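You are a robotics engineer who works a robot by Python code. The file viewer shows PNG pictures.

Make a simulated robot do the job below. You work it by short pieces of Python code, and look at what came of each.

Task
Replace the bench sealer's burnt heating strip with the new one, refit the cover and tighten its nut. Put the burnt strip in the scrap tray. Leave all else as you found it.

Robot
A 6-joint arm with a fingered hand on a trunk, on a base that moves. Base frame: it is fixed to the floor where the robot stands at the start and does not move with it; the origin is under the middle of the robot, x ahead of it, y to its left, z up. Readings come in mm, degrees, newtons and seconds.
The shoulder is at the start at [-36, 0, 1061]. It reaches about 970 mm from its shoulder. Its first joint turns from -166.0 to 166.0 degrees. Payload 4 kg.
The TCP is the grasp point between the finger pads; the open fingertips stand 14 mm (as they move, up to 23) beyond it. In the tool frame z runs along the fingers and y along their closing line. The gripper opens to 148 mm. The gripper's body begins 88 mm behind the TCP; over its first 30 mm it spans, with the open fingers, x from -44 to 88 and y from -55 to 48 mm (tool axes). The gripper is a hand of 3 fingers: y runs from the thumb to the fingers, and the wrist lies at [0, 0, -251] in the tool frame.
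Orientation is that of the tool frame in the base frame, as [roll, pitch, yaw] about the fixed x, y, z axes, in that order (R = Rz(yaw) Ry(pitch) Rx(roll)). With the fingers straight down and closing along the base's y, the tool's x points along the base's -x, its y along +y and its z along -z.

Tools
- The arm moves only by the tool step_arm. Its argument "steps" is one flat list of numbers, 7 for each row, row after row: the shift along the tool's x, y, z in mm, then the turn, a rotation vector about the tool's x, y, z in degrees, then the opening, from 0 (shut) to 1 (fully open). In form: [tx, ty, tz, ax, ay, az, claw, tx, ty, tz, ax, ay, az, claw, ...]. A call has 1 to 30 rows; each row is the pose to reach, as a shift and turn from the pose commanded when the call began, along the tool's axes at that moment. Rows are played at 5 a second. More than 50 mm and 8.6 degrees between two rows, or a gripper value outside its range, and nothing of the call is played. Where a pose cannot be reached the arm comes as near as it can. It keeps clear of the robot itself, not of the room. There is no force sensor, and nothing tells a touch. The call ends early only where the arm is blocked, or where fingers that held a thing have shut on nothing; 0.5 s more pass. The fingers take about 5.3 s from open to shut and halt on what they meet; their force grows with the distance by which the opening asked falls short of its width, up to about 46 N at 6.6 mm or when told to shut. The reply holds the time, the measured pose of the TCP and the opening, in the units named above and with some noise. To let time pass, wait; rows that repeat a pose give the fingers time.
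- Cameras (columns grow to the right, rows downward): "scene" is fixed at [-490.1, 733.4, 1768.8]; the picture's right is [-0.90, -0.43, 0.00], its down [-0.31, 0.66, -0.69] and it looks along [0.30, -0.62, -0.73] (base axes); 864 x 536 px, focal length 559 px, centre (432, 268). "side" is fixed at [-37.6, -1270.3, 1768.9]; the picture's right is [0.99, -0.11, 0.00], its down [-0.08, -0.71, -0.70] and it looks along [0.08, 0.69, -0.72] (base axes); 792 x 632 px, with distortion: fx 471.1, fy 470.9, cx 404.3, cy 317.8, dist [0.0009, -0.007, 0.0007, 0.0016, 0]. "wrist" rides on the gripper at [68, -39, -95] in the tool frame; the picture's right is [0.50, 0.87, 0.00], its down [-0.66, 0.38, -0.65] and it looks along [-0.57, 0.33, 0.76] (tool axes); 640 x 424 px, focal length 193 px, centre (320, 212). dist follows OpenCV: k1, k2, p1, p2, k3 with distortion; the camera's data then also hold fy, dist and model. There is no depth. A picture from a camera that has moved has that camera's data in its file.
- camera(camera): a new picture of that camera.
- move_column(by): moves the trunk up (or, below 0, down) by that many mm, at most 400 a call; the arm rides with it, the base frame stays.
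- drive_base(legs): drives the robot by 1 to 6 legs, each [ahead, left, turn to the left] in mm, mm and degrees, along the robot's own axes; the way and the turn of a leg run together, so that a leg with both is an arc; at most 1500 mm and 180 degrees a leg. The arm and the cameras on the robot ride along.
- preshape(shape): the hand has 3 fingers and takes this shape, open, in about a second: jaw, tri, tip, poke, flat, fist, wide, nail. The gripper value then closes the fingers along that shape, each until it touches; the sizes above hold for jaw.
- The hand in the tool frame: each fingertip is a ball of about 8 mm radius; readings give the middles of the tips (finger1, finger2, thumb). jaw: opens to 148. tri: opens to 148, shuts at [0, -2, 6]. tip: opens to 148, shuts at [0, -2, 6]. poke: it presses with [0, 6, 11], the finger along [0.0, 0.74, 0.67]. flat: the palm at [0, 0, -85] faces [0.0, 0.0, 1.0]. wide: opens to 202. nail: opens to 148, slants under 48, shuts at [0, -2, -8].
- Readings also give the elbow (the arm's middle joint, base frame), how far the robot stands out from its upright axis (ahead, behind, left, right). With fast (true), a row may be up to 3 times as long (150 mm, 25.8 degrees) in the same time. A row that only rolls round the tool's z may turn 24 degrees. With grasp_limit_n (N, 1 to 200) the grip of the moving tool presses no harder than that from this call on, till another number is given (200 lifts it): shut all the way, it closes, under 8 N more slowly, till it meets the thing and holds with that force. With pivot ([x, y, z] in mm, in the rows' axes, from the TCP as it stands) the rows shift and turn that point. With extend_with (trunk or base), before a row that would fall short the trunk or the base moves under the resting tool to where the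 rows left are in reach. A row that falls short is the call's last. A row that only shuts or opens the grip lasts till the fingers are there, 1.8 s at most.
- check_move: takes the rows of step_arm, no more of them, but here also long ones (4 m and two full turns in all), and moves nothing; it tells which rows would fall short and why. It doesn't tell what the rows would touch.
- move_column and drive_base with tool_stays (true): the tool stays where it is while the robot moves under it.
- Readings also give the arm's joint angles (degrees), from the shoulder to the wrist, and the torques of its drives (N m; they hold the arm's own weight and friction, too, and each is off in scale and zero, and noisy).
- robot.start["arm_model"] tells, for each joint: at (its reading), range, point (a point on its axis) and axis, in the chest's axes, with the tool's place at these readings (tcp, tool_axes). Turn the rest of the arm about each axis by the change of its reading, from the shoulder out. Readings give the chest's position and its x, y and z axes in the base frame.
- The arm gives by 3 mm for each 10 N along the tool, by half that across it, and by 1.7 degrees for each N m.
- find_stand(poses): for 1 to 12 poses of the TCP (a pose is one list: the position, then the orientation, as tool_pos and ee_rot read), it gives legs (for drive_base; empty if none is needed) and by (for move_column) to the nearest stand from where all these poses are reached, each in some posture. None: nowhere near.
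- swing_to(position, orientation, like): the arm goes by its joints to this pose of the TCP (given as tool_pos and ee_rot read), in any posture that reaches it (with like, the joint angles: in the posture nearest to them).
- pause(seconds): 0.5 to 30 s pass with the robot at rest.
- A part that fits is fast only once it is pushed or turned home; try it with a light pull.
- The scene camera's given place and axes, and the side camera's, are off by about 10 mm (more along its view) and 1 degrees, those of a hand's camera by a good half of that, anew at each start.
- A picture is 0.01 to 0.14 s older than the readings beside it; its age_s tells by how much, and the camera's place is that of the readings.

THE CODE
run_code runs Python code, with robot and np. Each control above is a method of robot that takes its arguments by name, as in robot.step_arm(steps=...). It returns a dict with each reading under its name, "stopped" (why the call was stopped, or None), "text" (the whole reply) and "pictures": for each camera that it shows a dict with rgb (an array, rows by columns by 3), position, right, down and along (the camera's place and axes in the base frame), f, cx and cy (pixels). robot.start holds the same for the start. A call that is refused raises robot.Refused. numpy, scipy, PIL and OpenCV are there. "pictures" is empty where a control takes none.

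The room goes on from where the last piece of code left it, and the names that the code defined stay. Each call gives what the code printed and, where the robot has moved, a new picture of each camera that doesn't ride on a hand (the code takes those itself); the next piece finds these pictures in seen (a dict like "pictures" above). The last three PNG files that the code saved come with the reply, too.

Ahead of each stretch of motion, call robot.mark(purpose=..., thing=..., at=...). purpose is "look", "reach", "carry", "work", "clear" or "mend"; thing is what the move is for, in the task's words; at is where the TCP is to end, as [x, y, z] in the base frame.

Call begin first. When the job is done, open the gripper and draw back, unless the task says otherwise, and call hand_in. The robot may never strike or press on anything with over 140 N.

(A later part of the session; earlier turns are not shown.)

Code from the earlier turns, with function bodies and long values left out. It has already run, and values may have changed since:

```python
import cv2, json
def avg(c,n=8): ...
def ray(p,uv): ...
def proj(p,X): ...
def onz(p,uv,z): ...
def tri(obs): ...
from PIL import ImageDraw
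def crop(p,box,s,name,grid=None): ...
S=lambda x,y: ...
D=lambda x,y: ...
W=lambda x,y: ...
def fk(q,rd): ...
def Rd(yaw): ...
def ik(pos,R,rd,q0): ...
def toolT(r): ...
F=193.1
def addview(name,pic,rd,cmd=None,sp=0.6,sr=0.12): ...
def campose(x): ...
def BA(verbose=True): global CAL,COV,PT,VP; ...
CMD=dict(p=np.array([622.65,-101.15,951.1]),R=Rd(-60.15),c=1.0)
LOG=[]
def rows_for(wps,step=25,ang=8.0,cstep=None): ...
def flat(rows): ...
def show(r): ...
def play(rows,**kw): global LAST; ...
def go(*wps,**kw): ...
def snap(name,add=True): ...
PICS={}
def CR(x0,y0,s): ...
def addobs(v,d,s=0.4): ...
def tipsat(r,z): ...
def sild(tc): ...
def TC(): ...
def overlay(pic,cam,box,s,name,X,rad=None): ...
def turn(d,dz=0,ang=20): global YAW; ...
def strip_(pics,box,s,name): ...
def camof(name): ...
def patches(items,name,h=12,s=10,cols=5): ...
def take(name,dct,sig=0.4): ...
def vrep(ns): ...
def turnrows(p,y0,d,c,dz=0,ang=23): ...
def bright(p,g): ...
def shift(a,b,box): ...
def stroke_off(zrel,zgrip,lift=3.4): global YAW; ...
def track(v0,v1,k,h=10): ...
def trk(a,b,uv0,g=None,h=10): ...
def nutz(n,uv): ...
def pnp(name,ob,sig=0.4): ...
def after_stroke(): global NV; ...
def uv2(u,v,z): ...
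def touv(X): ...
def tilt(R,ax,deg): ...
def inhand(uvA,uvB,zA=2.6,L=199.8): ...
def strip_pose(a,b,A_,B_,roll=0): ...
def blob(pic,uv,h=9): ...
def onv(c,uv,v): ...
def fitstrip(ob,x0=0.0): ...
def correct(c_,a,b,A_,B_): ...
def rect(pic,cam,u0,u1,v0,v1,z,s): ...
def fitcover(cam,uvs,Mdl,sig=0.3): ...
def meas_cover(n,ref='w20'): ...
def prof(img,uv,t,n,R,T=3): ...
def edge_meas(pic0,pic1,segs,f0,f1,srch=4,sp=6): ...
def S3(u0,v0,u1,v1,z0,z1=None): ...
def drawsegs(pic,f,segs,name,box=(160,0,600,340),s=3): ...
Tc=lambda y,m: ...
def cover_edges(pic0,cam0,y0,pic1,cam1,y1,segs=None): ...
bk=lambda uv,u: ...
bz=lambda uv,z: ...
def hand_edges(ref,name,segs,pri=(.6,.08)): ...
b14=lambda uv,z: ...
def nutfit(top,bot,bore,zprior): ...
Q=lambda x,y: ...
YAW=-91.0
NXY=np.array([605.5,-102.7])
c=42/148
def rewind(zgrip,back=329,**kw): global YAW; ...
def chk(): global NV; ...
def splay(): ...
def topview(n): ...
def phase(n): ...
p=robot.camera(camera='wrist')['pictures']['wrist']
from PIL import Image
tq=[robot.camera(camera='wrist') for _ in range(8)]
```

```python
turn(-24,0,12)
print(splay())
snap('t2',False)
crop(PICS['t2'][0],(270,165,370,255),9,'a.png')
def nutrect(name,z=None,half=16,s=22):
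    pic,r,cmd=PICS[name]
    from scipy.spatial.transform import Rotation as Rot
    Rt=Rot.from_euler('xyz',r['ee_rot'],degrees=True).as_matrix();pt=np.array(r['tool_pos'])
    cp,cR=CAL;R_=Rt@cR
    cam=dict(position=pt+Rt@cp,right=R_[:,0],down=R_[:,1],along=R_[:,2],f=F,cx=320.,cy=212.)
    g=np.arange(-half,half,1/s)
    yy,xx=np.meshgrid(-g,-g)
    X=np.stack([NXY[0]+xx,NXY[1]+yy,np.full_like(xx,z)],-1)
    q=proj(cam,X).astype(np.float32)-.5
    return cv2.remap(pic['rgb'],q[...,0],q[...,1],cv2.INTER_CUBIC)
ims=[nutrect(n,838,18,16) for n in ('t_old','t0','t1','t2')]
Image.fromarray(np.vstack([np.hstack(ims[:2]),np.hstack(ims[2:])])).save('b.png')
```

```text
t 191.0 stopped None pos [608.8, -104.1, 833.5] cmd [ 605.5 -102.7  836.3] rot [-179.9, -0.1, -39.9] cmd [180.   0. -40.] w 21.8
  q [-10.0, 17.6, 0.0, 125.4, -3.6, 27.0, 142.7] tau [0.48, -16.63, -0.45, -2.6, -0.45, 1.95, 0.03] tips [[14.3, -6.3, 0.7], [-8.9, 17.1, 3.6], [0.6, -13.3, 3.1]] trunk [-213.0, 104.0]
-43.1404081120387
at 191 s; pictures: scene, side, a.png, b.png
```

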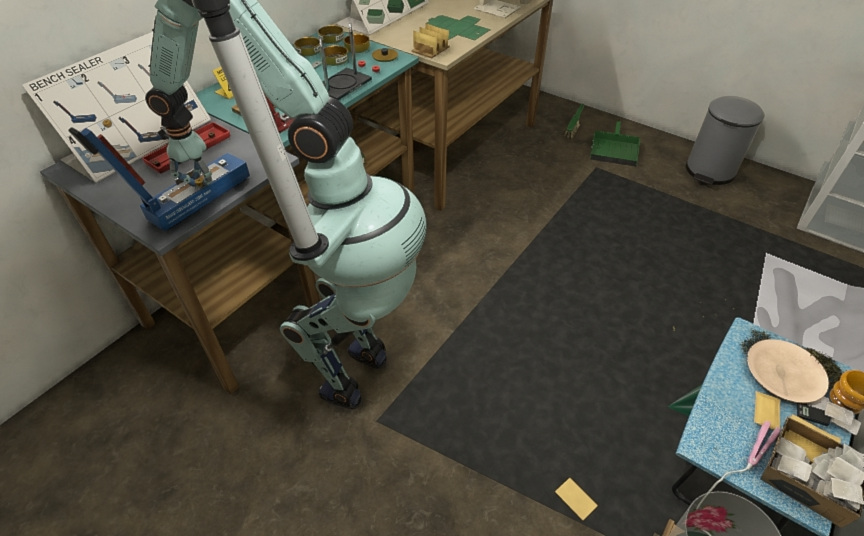

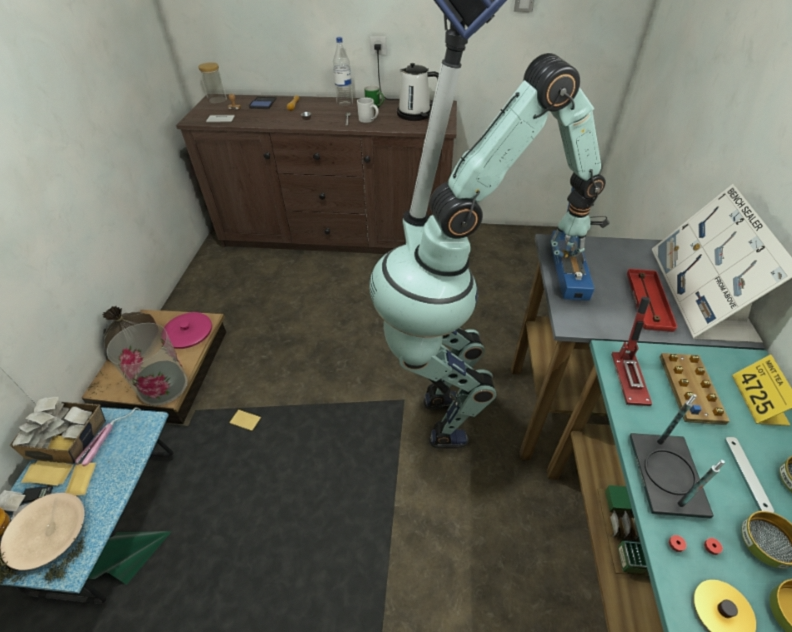

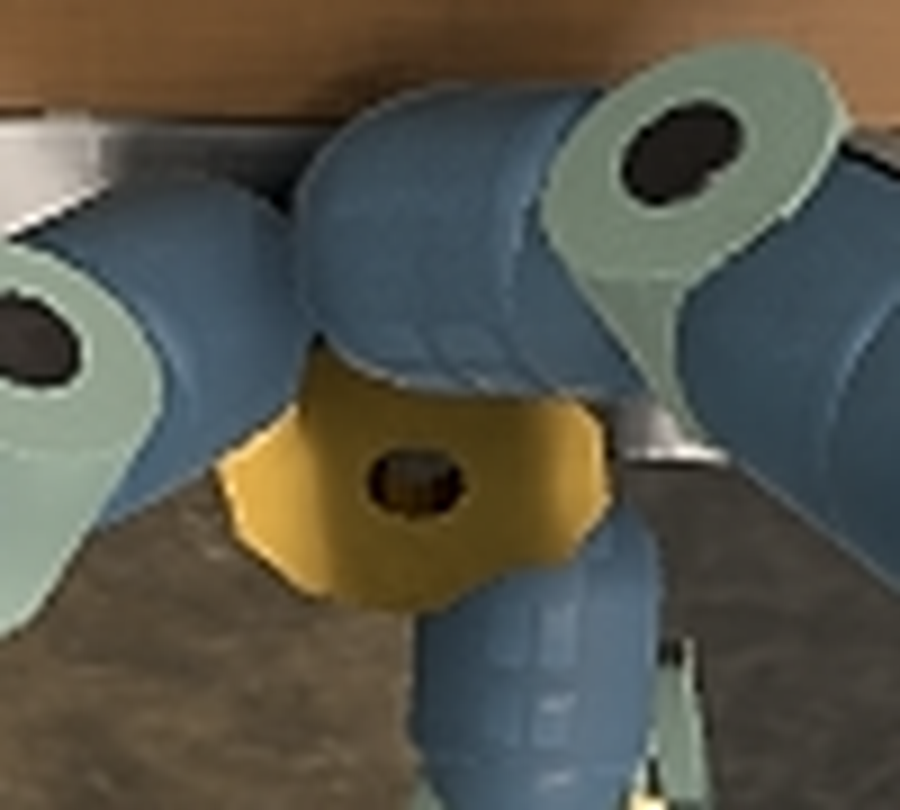

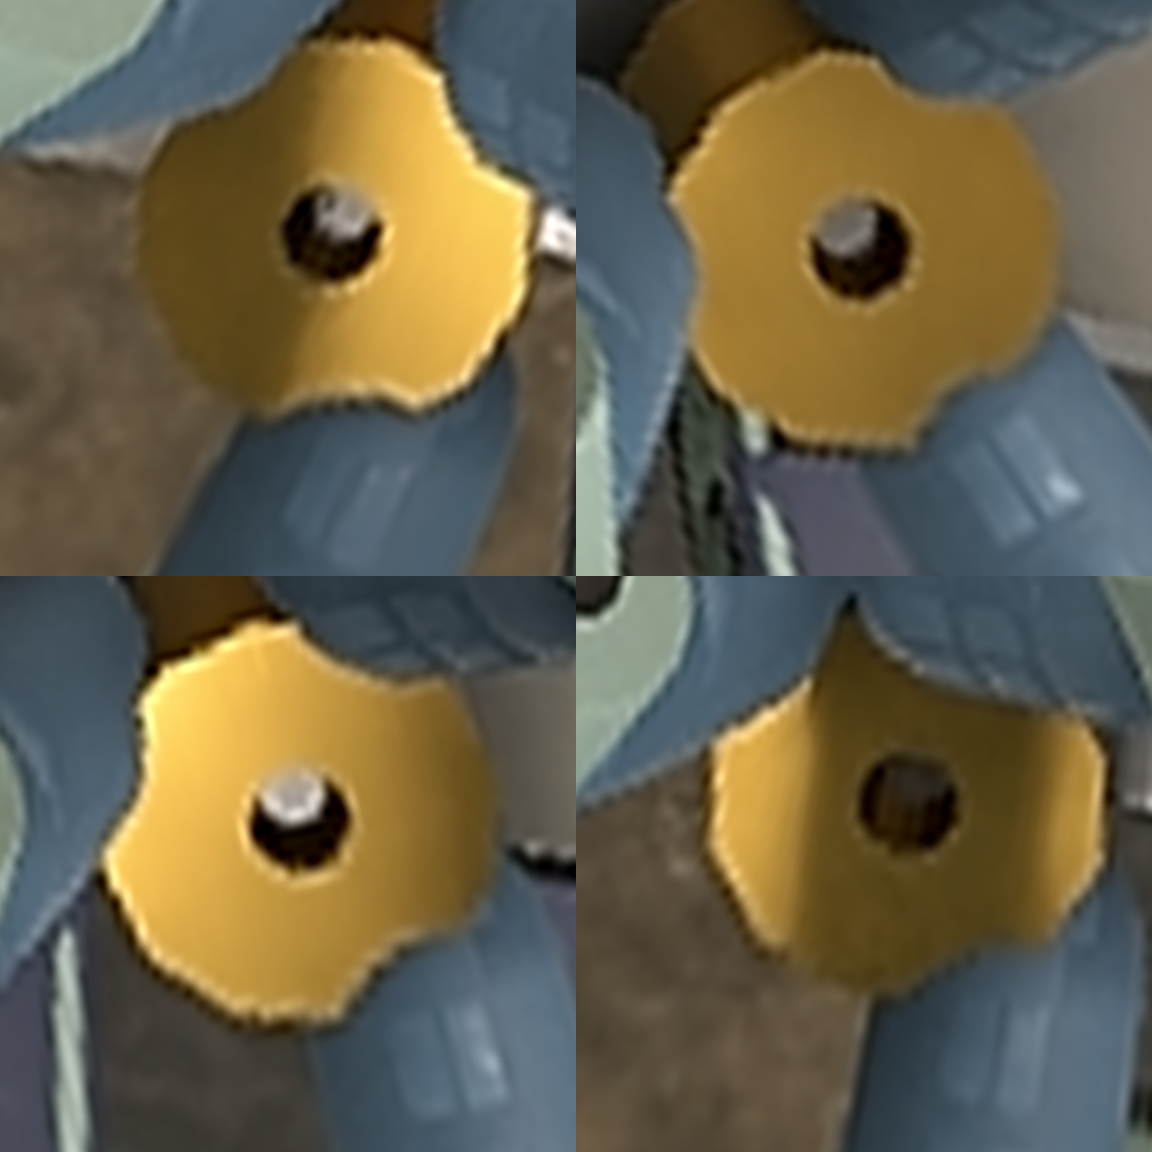

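```python
for i,(cm,r) in enumerate(LOG):
    p=np.array(r['tool_pos'])
    if np.hypot(*(p[:2]-NXY))<8 and p[2]<850:
        t=np.array(r['fingertips']);sp=(np.degrees(np.arctan2(t[:2,1],t[:2,0]))%360-[30,150]+180)%360-180
        print(i,r['clock'],r['shape'],'c%.2f'%cm['c'],'cmdz %.1f'%cm['p'][2],p,'j7',r['joint angles'][6],'tau',r['joint torques'][4:],'w',r['grip_width'],'splay',sp.round(0),'tipz',t[:,2])
print(list(PICS))
```

```text
1 12.7 jaw c0.34 cmdz 841.0 [ 607.1 -105.   840.1] j7 163.4 tau [-0.17, -0.03, 0.09] w 49.0 splay [ 1. -1.] tipz [6.3 6.6 6.3]
2 15.3 jaw c0.00 cmdz 837.0 [ 605.8 -104.9  835.8] j7 164.0 tau [0.21, 0.21, 0.15] w 21.4 splay [ 1. -4.] tipz [5.9 4.8 5.2]
3 17.4 jaw c0.00 cmdz 837.0 [ 605.6 -104.9  835.9] j7 53.8 tau [0.19, 0.63, 0.05] w 21.2 splay [ 4. -3.] tipz [5.5 5.7 3.7]
4 19.0 jaw c0.00 cmdz 838.2 [ 606.3 -103.8  835.8] j7 -56.9 tau [0.12, 1.16, 0.08] w 21.2 splay [-2. -4.] tipz [4.4 4.7 3.7]
5 20.7 jaw c0.00 cmdz 839.5 [ 606.7 -103.9  836.8] j7 -164.4 tau [0.18, 0.89, 0.11] w 21.2 splay [4. 1.] tipz [4.7 5.4 4.7]
6 27.9 jaw c0.00 cmdz 839.8 [ 605.8 -103.6  837.4] j7 74.2 tau [0.46, 0.2, 0.06] w 22.2 splay [ 4. -2.] tipz [5.1 4.9 3.6]
7 29.3 jaw c0.00 cmdz 840.3 [ 606.1 -104.3  836.9] j7 -16.5 tau [0.48, 0.4, 0.11] w 22.1 splay [12.  2.] tipz [5.1 5.3 3.6]
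8 31.4 jaw c0.00 cmdz 841.5 [ 606.3 -104.1  837.6] j7 -167.0 tau [0.22, 1.04, 0.06] w 22.2 splay [ 2. -5.] tipz [4.5 3.8 4.2]
9 39.1 jaw c0.00 cmdz 839.8 [ 605.9 -104.3  837. ] j7 2.9 tau [0.31, 0.4, 0.04] w 22.2 splay [7. 3.] tipz [4.  4.7 4.4]
10 41.1 jaw c0.00 cmdz 840.7 [ 606.9 -101.7  838.4] j7 -166.9 tau [-0.41, 0.71, 0.12] w 21.7 splay [-6. -7.] tipz [4.8 4.  5.4]
11 41.9 jaw c0.00 cmdz 844.2 [ 606.9 -101.3  838.2] j7 -166.7 tau [-0.37, 0.98, 0.09] w 21.8 splay [-6. -7.] tipz [6.  4.  5.4]
12 48.2 jaw c0.00 cmdz 838.4 [ 604.4 -103.2  837.5] j7 163.3 tau [-0.24, 0.11, 0.14] w 22.1 splay [-0. -2.] tipz [4.6 4.8 5.4]
13 51.5 jaw c0.00 cmdz 841.8 [ 606.  -101.8  839.6] j7 -166.2 tau [-0.86, 0.72, 0.12] w 22.1 splay [-12. -18.] tipz [5.3 4.1 5.4]
14 57.6 jaw c0.00 cmdz 839.5 [ 605.9 -103.4  838.3] j7 163.4 tau [-0.32, 0.27, 0.1] w 21.5 splay [2. 3.] tipz [4.7 4.7 6. ]
15 60.9 jaw c0.00 cmdz 842.9 [ 606.1 -101.6  843.1] j7 -166.8 tau [-0.4, 0.79, 0.1] w 21.1 splay [-4. -5.] tipz [5.9 4.4 6.3]
58 141.3 jaw c0.00 cmdz 842.0 [ 607.5 -105.   840.8] j7 -165.6 tau [-0.17, -0.02, 0.13] w 20.4 splay [-1.  0.] tipz [5.5 4.8 4.8]
59 142.1 jaw c0.00 cmdz 838.0 [ 609.3 -105.2  837.5] j7 -165.6 tau [-0.11, 0.1, 0.13] w 20.4 splay [-1.  0.] tipz [5.5 4.8 4.8]
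60 145.3 jaw c0.00 cmdz 837.1 [ 607.  -105.4  836.3] j7 162.8 tau [-0.17, 0.12, 0.17] w 20.4 splay [-1.  0.] tipz [5.5 4.8 4.8]
61 151.2 jaw c0.00 cmdz 838.2 [ 606.7 -103.5  835.5] j7 -165.4 tau [-0.13, 0.3, 0.14] w 21.5 splay [ 1. -1.] tipz [4.7 4.8 5.4]
62 154.5 jaw c0.00 cmdz 837.3 [ 606.5 -103.   835.5] j7 163.1 tau [-0.25, 0.79, 0.14] w 21.3 splay [-0. -1.] tipz [5.8 4.8 5.3]
63 160.3 jaw c0.00 cmdz 837.4 [ 606.4 -102.8  835.6] j7 -165.0 tau [-0.08, 0.25, 0.08] w 21.0 splay [ 2. -1.] tipz [5.5 6.  6.1]
64 164.2 jaw c0.00 cmdz 836.5 [ 606.1 -103.1  835.3] j7 163.2 tau [-0.16, -0.16, 0.13] w 20.9 splay [0. 4.] tipz [4.7 6.3 6.1]
65 169.9 jaw c0.00 cmdz 836.9 [ 606.9 -101.7  837.8] j7 -165.7 tau [-0.16, 0.38, 0.14] w 21.8 splay [ 1. -2.] tipz [4.1 5.1 4.6]
66 173.2 jaw c0.00 cmdz 836.2 [ 605.7 -103.1  835. ] j7 164.1 tau [-0.22, 0.6, 0.09] w 21.8 splay [ 1. -2.] tipz [4.1 5.1 4.6]
67 178.4 jaw c0.00 cmdz 836.3 [ 605.6 -105.5  834.3] j7 -77.1 tau [0.12, -0.06, 0.1] w 21.7 splay [ 6. -2.] tipz [5.  5.1 5.4]
68 179.7 jaw c0.00 cmdz 836.1 [ 605.1 -104.1  834.1] j7 17.3 tau [-0.03, -0.27, 0.18] w 22.1 splay [-1. -4.] tipz [5.1 3.9 4.5]
69 180.4 jaw c0.00 cmdz 836.1 [ 605.6 -103.8  834.4] j7 37.1 tau [-0.09, 0.12, 0.11] w 21.8 splay [ 0. -3.] tipz [4.9 4.1 4.7]
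70 181.1 jaw c0.00 cmdz 836.1 [ 605.9 -103.2  835.1] j7 57.0 tau [-0.14, 0.12, 0.14] w 21.8 splay [2. 1.] tipz [5.5 4.8 4.7]
71 181.8 jaw c0.00 cmdz 836.1 [ 606.1 -103.3  835.1] j7 76.8 tau [-0.11, 0.22, 0.13] w 21.8 splay [-0. -4.] tipz [4.6 4.7 4.7]
72 182.5 jaw c0.00 cmdz 836.1 [ 605.5 -103.3  834.8] j7 99.1 tau [-0.16, 0.0, 0.21] w 21.8 splay [-12. -10.] tipz [5.5 3.8 4.7]
73 183.2 jaw c0.00 cmdz 836.1 [ 606.1 -102.8  835.6] j7 121.0 tau [-0.25, -0.46, 0.36] w 21.9 splay [-14. -14.] tipz [5.4 4.6 4.7]
74 184.2 jaw c0.00 cmdz 836.1 [ 605.8 -102.   834. ] j7 133.0 tau [0.02, 0.56, 0.36] w 22.2 splay [-14. -14.] tipz [5.4 4.6 4.7]
75 184.9 jaw c0.00 cmdz 836.1 [ 607.5 -104.1  833.7] j7 145.1 tau [0.69, 1.31, 0.36] w 21.4 splay [-22. -22.] tipz [4.5 3.5 4.1]
76 185.8 jaw c0.00 cmdz 836.1 [ 607.9 -103.6  833.5] j7 158.8 tau [0.6, 1.77, 0.4] w 21.4 splay [-26. -31.] tipz [3.9 3.5 4.7]
77 189.2 jaw c0.00 cmdz 836.3 [ 604.9 -102.9  835.1] j7 99.7 tau [-0.17, -0.31, 0.12] w 22.4 splay [-3. -6.] tipz [5.4 5.2 5. ]
78 190.1 jaw c0.00 cmdz 836.3 [ 605.4 -102.6  834.8] j7 119.3 tau [-0.47, 0.22, 0.11] w 22.4 splay [-25. -23.] tipz [3.6 3.9 3.6]
79 191.0 jaw c0.00 cmdz 836.3 [ 608.8 -104.1  833.5] j7 142.7 tau [-0.45, 1.95, 0.03] w 21.8 splay [-54. -33.] tipz [0.7 3.6 3.1]
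['w2', 'w3', 'w4', 'w5', 'w6', 'w7', 'w8', 'w9', 'w10', 'w11', 'w12', 'w13', 'w14', 'w15', 'w16', 'nut_down', 'nut_left', 'w17', 'w18', 'w19', 'w20', 'w21', 'w21b', 'w22', 'w23', 'w24', 'w25', 'w26', 'w27', 'w28', 'w29', 'w30', 'w31', 'w32', 'w33', 'w34', 'w35', 'w36', 'w37', 'w38', 'w39', 'w40', 'w41', 'w42', 'w43', 'w44', 'w45', 'w46', 'w47', 'w48', 'w49', 'w50', 'w51', 'w52', 'w53', 'w54', 'w55', 'w56', 'w57', 'w58', 'w59', 'w60', 't0', 't1', 't2', 't3', 't4', 't5', 't6', 't7', 't8', 't9', 't_old']
at 191 s; pictures: none, as the robot has not moved
```

```python
robot.mark(purpose='mend',thing='cover nut (grip rolled off, regrip to tighten)',at=[605.5,-102.7,835.3])
rewind(835.3,75,grasp_limit_n=20)
print(splay())
snap('u0',False)
robot.mark(purpose='work',thing='cover nut (tighten)',at=[605.5,-102.7,835.3])
turn(-18,0,9)
print(splay())
snap('u1',False)
ims=[nutrect(n,834.3,18,16) for n in ('t0','t2','u0','u1')]
Image.fromarray(np.vstack([np.hstack(ims[:2]),np.hstack(ims[2:])])).save('b.png')
```

```text
t 194.7 stopped None pos [605.4, -104.5, 835.2] cmd [ 605.5 -102.7  835.3] rot [180.0, -0.1, 34.9] cmd [180.   0.  35.] w 22.9
  q [-10.1, 17.3, 0.0, 125.9, -4.0, 26.8, 68.4] tau [-0.86, -16.63, -0.4, -5.63, 0.15, -0.01, 0.1] tips [[16.3, 8.8, 5.2], [-15.4, 9.0, 5.0], [0.1, -16.9, 5.2]] trunk [-213.0, 104.0]
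-0.9695388447723765
t 195.6 stopped None pos [605.3, -104.0, 834.8] cmd [ 605.5 -102.7  835.3] rot [-180.0, -0.1, 17.3] cmd [180.   0.  17.] w 23.4
  q [-10.2, 17.4, 0.0, 125.9, -3.9, 26.8, 86.0] tau [-0.1, -15.42, -0.31, -4.81, -0.25, 0.18, 0.16] tips [[18.3, 5.7, 5.0], [-14.1, 10.4, 4.9], [0.1, -16.9, 5.2]] trunk [-213.0, 104.0]
-9.555768605789483
at 196 s; pictures: scene, side, b.png
```

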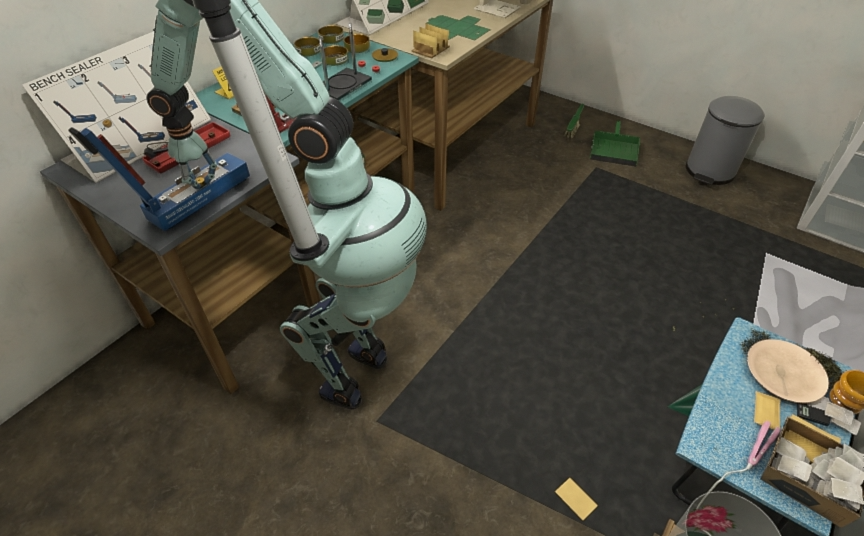

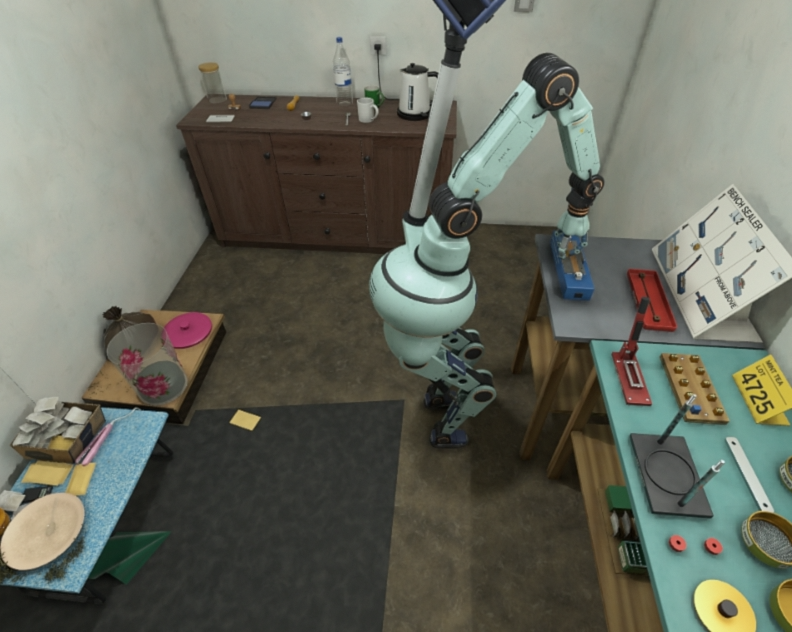

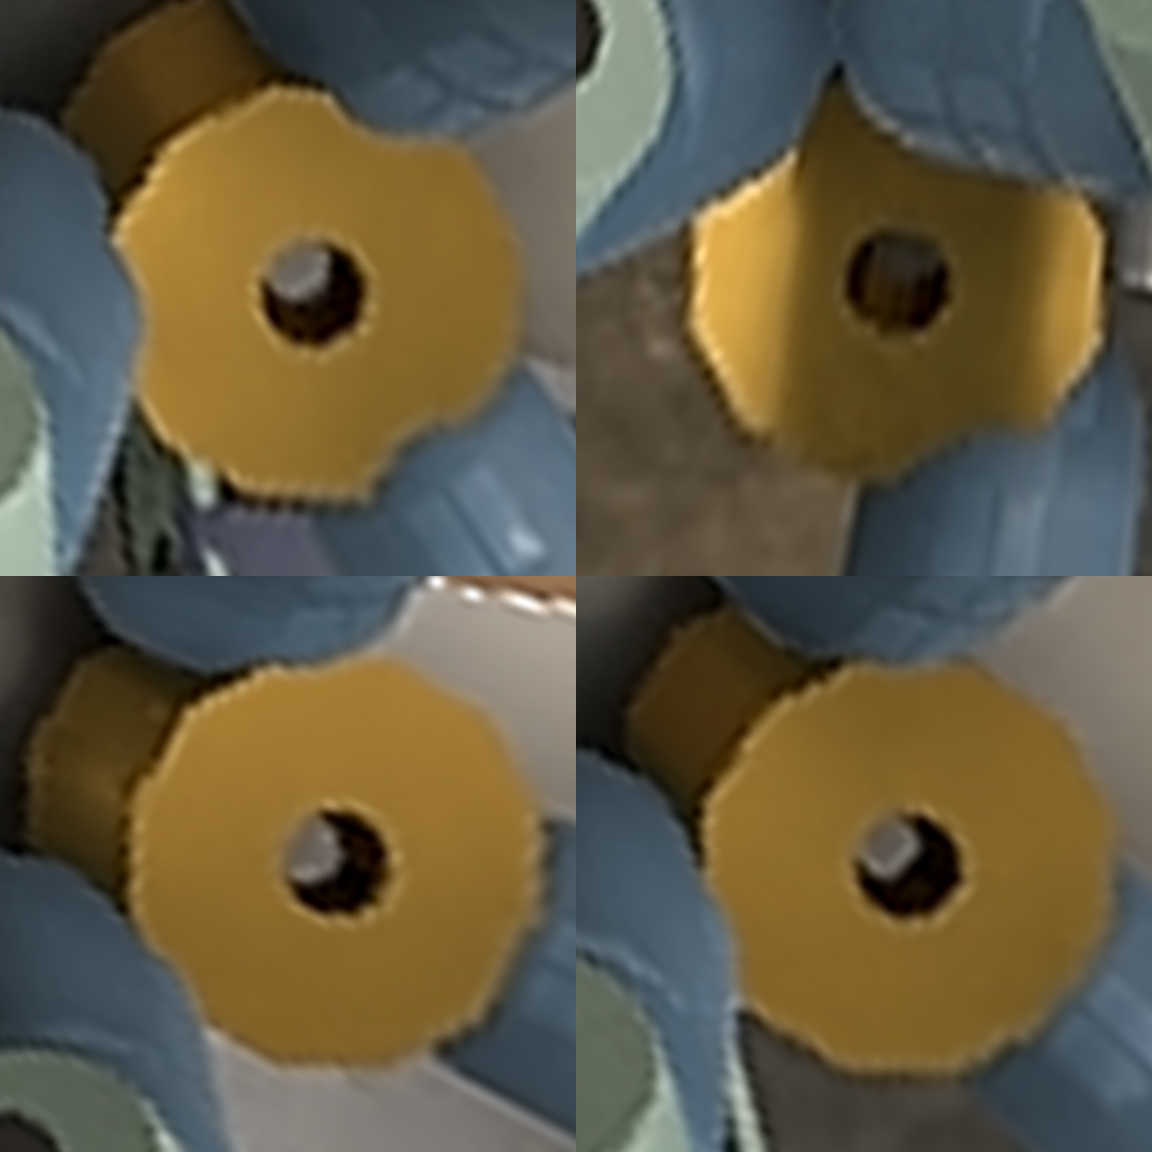

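```python
turn(-20,0,10)
print(splay())
snap('u2',False)
turn(-20,0,10)
print(splay())
snap('u3',False)
ims=[nutrect(n,834.3,18,16) for n in ('u0','u1','u2','u3')]
Image.fromarray(np.vstack([np.hstack(ims[:2]),np.hstack(ims[2:])])).save('b.png')
```

```text
t 196.5 stopped None pos [605.2, -104.3, 835.3] cmd [ 605.5 -102.7  835.3] rot [180.0, 0.0, -2.4] cmd [180.   0.  -3.] w 22.8
  q [-10.2, 17.4, 0.0, 125.8, -3.8, 27.0, 105.6] tau [0.26, -16.45, -0.37, -5.36, -0.01, 0.02, 0.38] tips [[17.2, 5.8, 5.0], [-13.9, 12.1, 4.8], [0.1, -16.9, 5.2]] trunk [-213.0, 104.0]
-11.202551646047615
t 197.4 stopped None pos [604.1, -102.2, 834.2] cmd [ 605.5 -102.7  835.3] rot [-179.8, -0.1, -22.9] cmd [180.   0. -23.] w 20.5
  q [-10.2, 17.3, 0.0, 126.0, -3.6, 26.7, 126.0] tau [2.76, -15.78, -0.39, -6.36, -0.97, -0.29, 0.11] tips [[-8.5, 12.7, -8.2], [-11.7, -10.0, -1.1], [0.1, -15.3, 4.7]] trunk [-213.0, 104.0]
-97.84270397987642
at 197 s; pictures: scene, side, b.png
```

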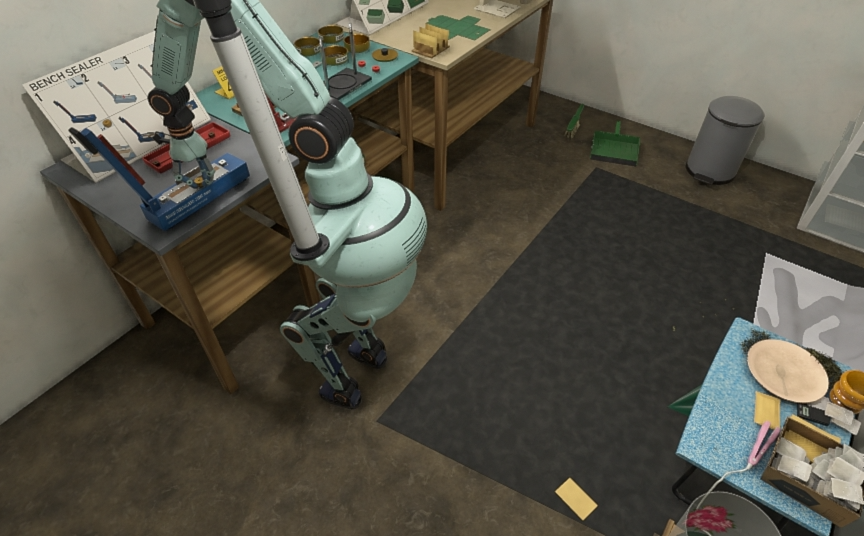

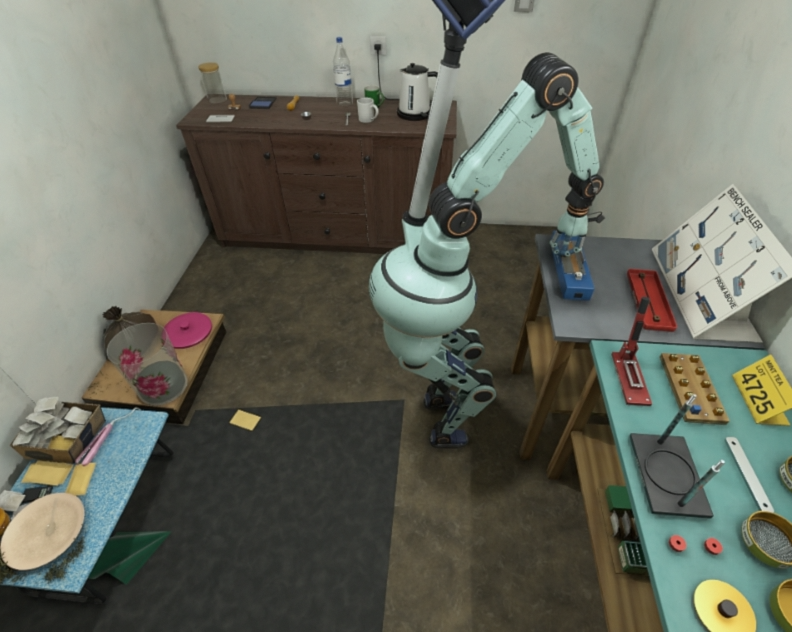

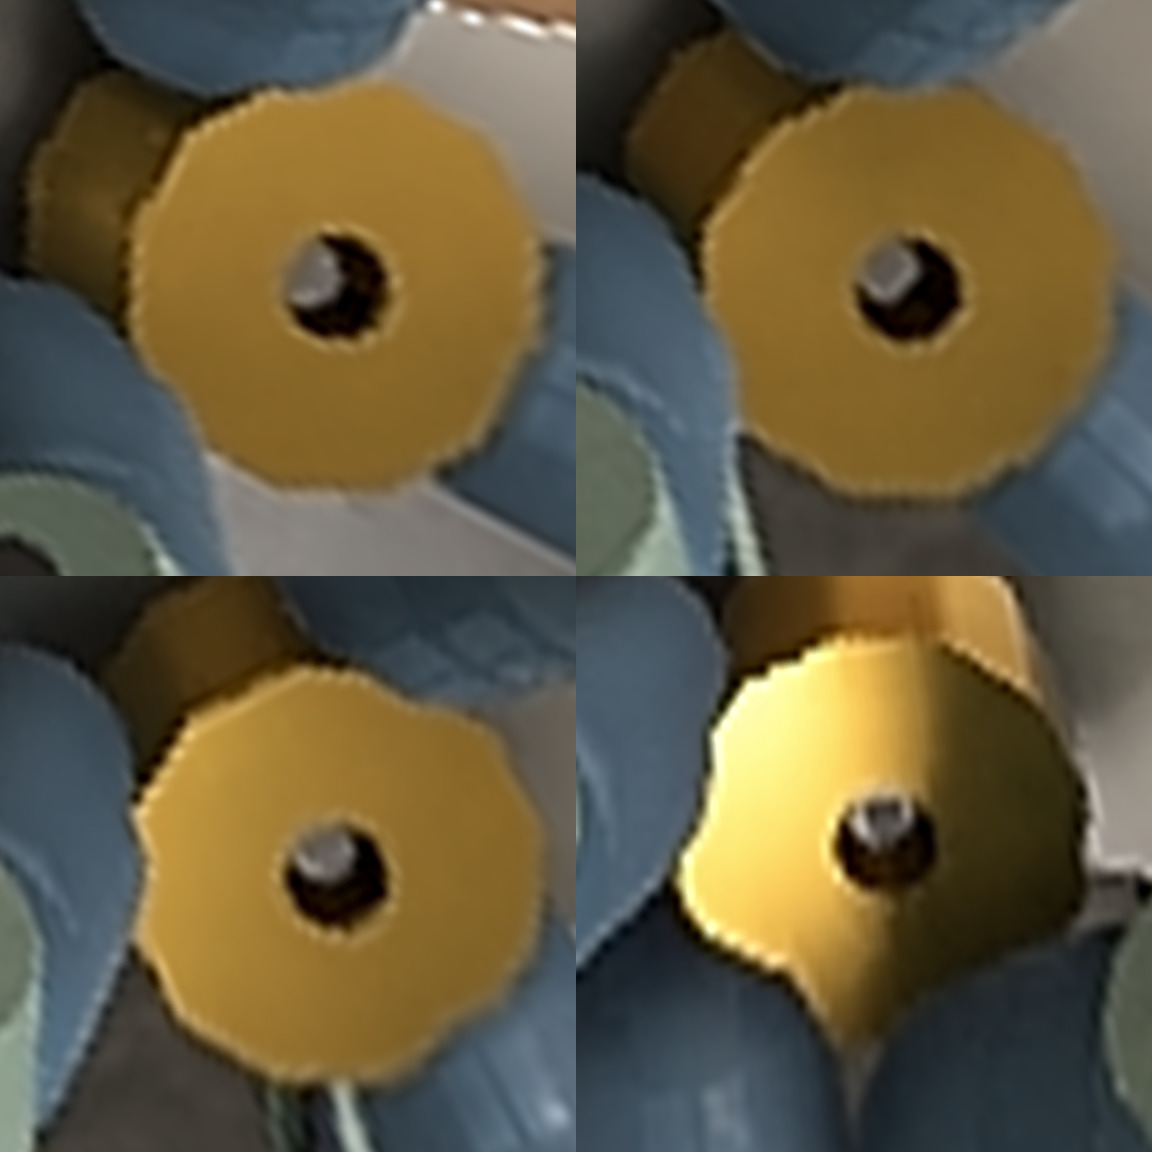

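```python
crop(PICS['u3'][0],(200,130,440,300),5,'a.png')
print(LAST['text'])
```

```text
clock: 197.4
tool_pos: [604.1, -102.2, 834.2]
ee_rot: [-179.8, -0.1, -22.9]
grip_width: 20.5
shape: jaw
fingertips: [[-8.5, 12.7, -8.2], [-11.7, -10.0, -1.1], [0.1, -15.3, 4.7]]
joint angles: [-10.2, 17.3, 0.0, 126.0, -3.6, 26.7, 126.0]
joint torques: [2.76, -15.78, -0.39, -6.36, -0.97, -0.29, 0.11]
elbow: [417.7, -144.7, 1377.8]
joints allow a turn about the tool's z of: [40.0, -300.0]
trunk travel left (down, up): [-213.0, 104.0]
robot x, y, heading: [256.2, -168.6, -0.3]
stands out: [459.0, 306.0, 361.0, 260.0]
chest position: [185.4, -169.1, 1065.4]
chest axes: [[0.9849, -0.0031, -0.1731], [0.0029, 1.0, -0.0011], [0.1732, 0.0006, 0.9849]]
at 197 s; pictures: a.png
```

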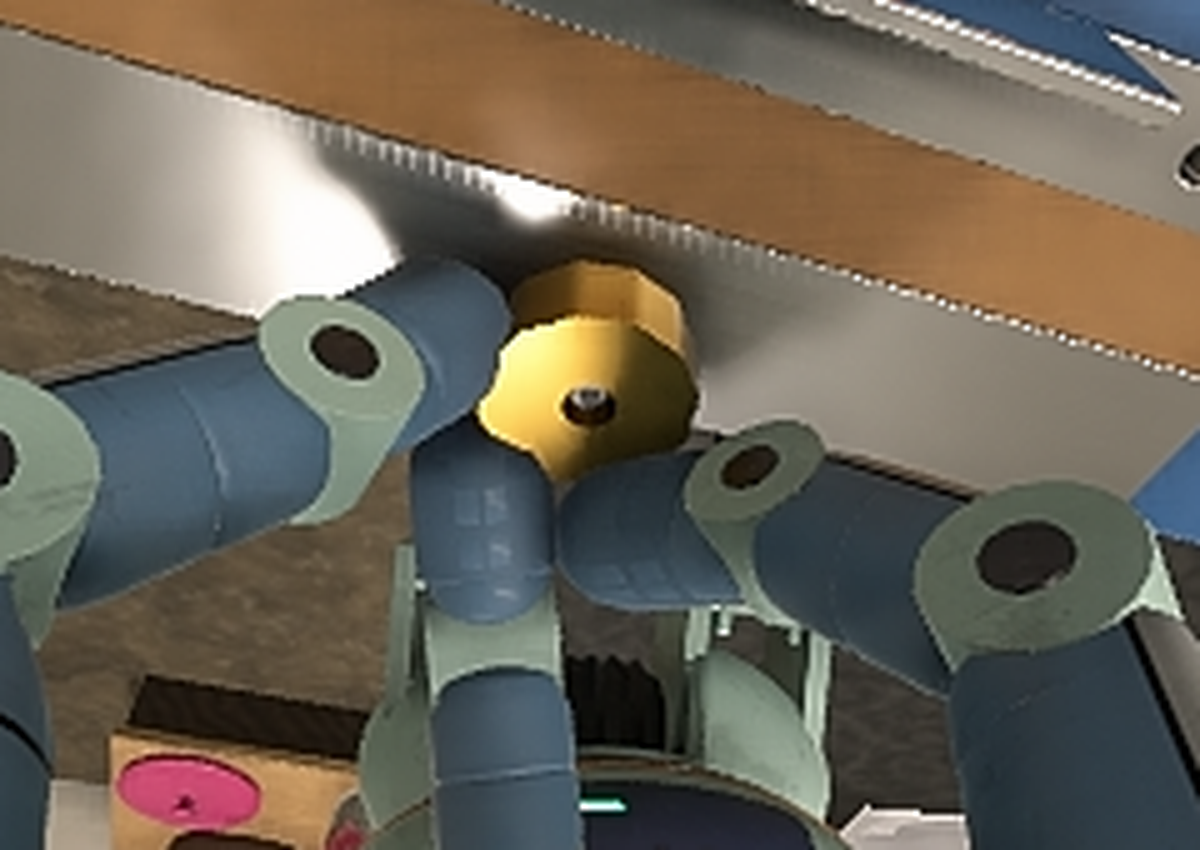

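```python
robot.mark(purpose='clear',thing='cover nut',at=[605.5,-102.7,868])
y0=YAW
go(dict(p=[605.5,-102.7,841],yaw=y0-7,w=46),dict(p=[605.5,-102.7,848],yaw=y0-14),dict(p=[605.5,-102.7,857],yaw=y0-20,w=52),dict(p=[605.5,-102.7,868],yaw=y0-24,w=60))
YAW=y0-24
snap('u4',False)
Image.fromarray(PICS['u4'][0]['rgb']).resize((1280,848),Image.LANCZOS).save('a.png')
for n in ('w2','w3','w4','w5'): print(n,PICS[n][1]['tool_pos'],PICS[n][1]['ee_rot'],PICS[n][1]['grip_width'])
ims=[nutrect(n,834.3,18,12) for n in ('w2','w3','w4','u1','u3','u4')]
Image.fromarray(np.vstack([np.hstack(ims[:3]),np.hstack(ims[3:])])).save('b.png')
```

```text
t 199.3 stopped None pos [606.2, -104.2, 866.5] cmd [ 605.5 -102.7  868. ] rot [179.9, -0.4, -46.8] cmd [180.   0. -47.] w 59.9
  q [-10.5, 13.2, 0.0, 125.1, -4.1, 31.8, 150.4] tau [-0.8, -14.42, -0.35, -5.59, -0.18, 0.04, 0.12] tips [[31.8, 19.1, 6.3], [-33.2, 17.3, 5.6], [0.3, -38.5, 5.9]] trunk [-213.0, 104.0]
w2 [608.5, -104.3, 884.0] [180.0, -0.2, -60.1] 47.8
w3 [607.1, -105.0, 840.1] [179.9, -0.1, -60.1] 49.0
w4 [605.8, -104.9, 835.8] [179.9, -0.2, -60.1] 21.4
w5 [605.6, -104.9, 835.9] [179.7, 0.0, 50.1] 21.2
at 199 s; pictures: scene, side, a.png, b.png
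```

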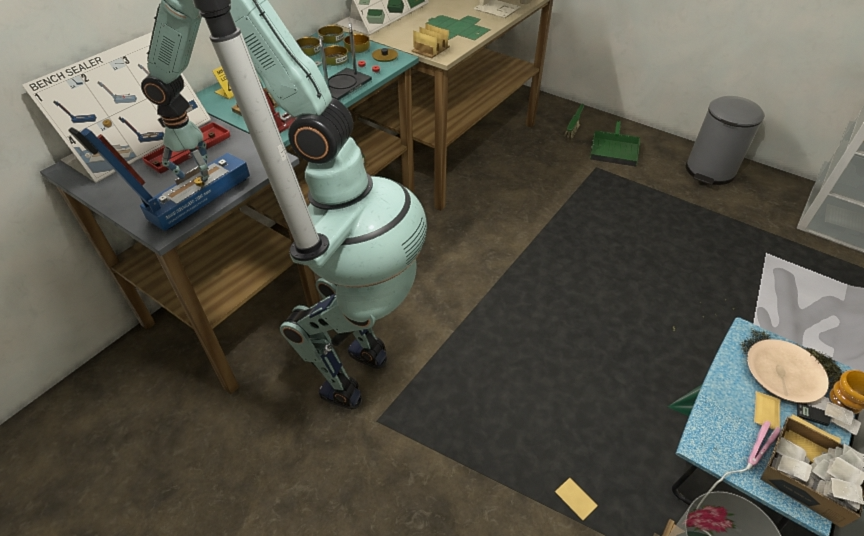

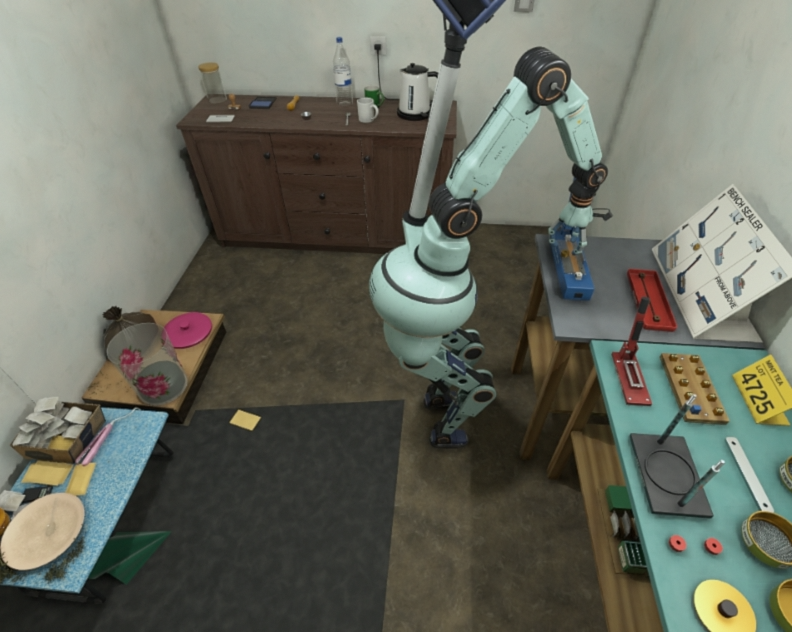

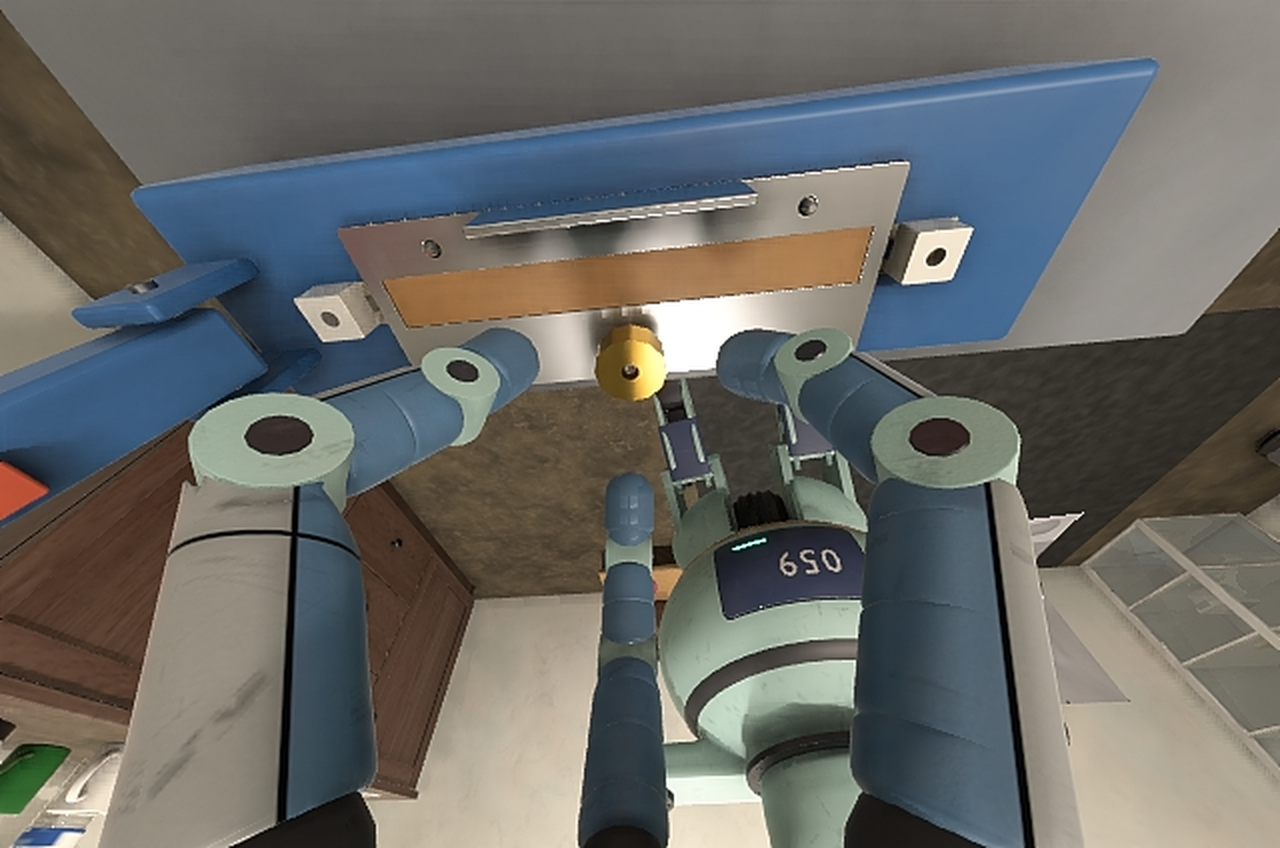

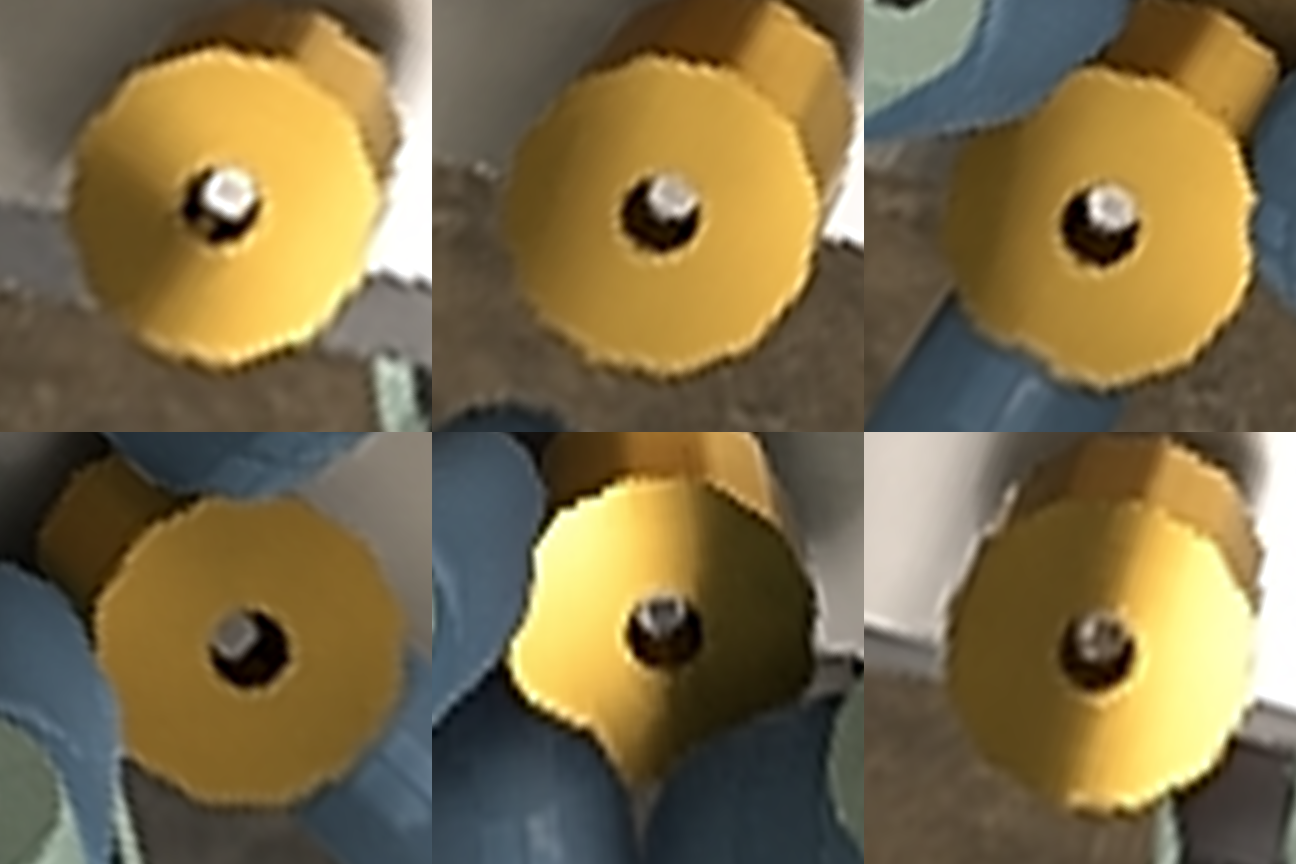

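```python
PICS['u4']=(avg('wrist',20),LAST,dict(CMD))
from scipy.ndimage import map_coordinates,gaussian_filter
def phase(n,s=24,half=20):
    im=nutrect(n,834.3,half,s).astype(float)
    yel=(im[...,0]-im[...,2])/(im.sum(-1)+30)
    # hole centre
    from scipy import ndimage as ni
    m=gaussian_filter(yel,3)>0.22
    lum=gaussian_filter(im[...,0],3)
    return im,yel
names=('w3','u1','u4','w4')
out=[]
for n in names:
    im=Image.fromarray(nutrect(n,834.3,20,16));d=ImageDraw.Draw(im);d.text((5,5),n,fill='red')
    out.append(np.array(im))
Image.fromarray(np.vstack([np.hstack(out[:2]),np.hstack(out[2:])])).save('b.png')
crop(PICS['u4'][0],(285,150,345,210),16,'a.png')
```

```text
at 199 s; pictures: b.png, a.png
```

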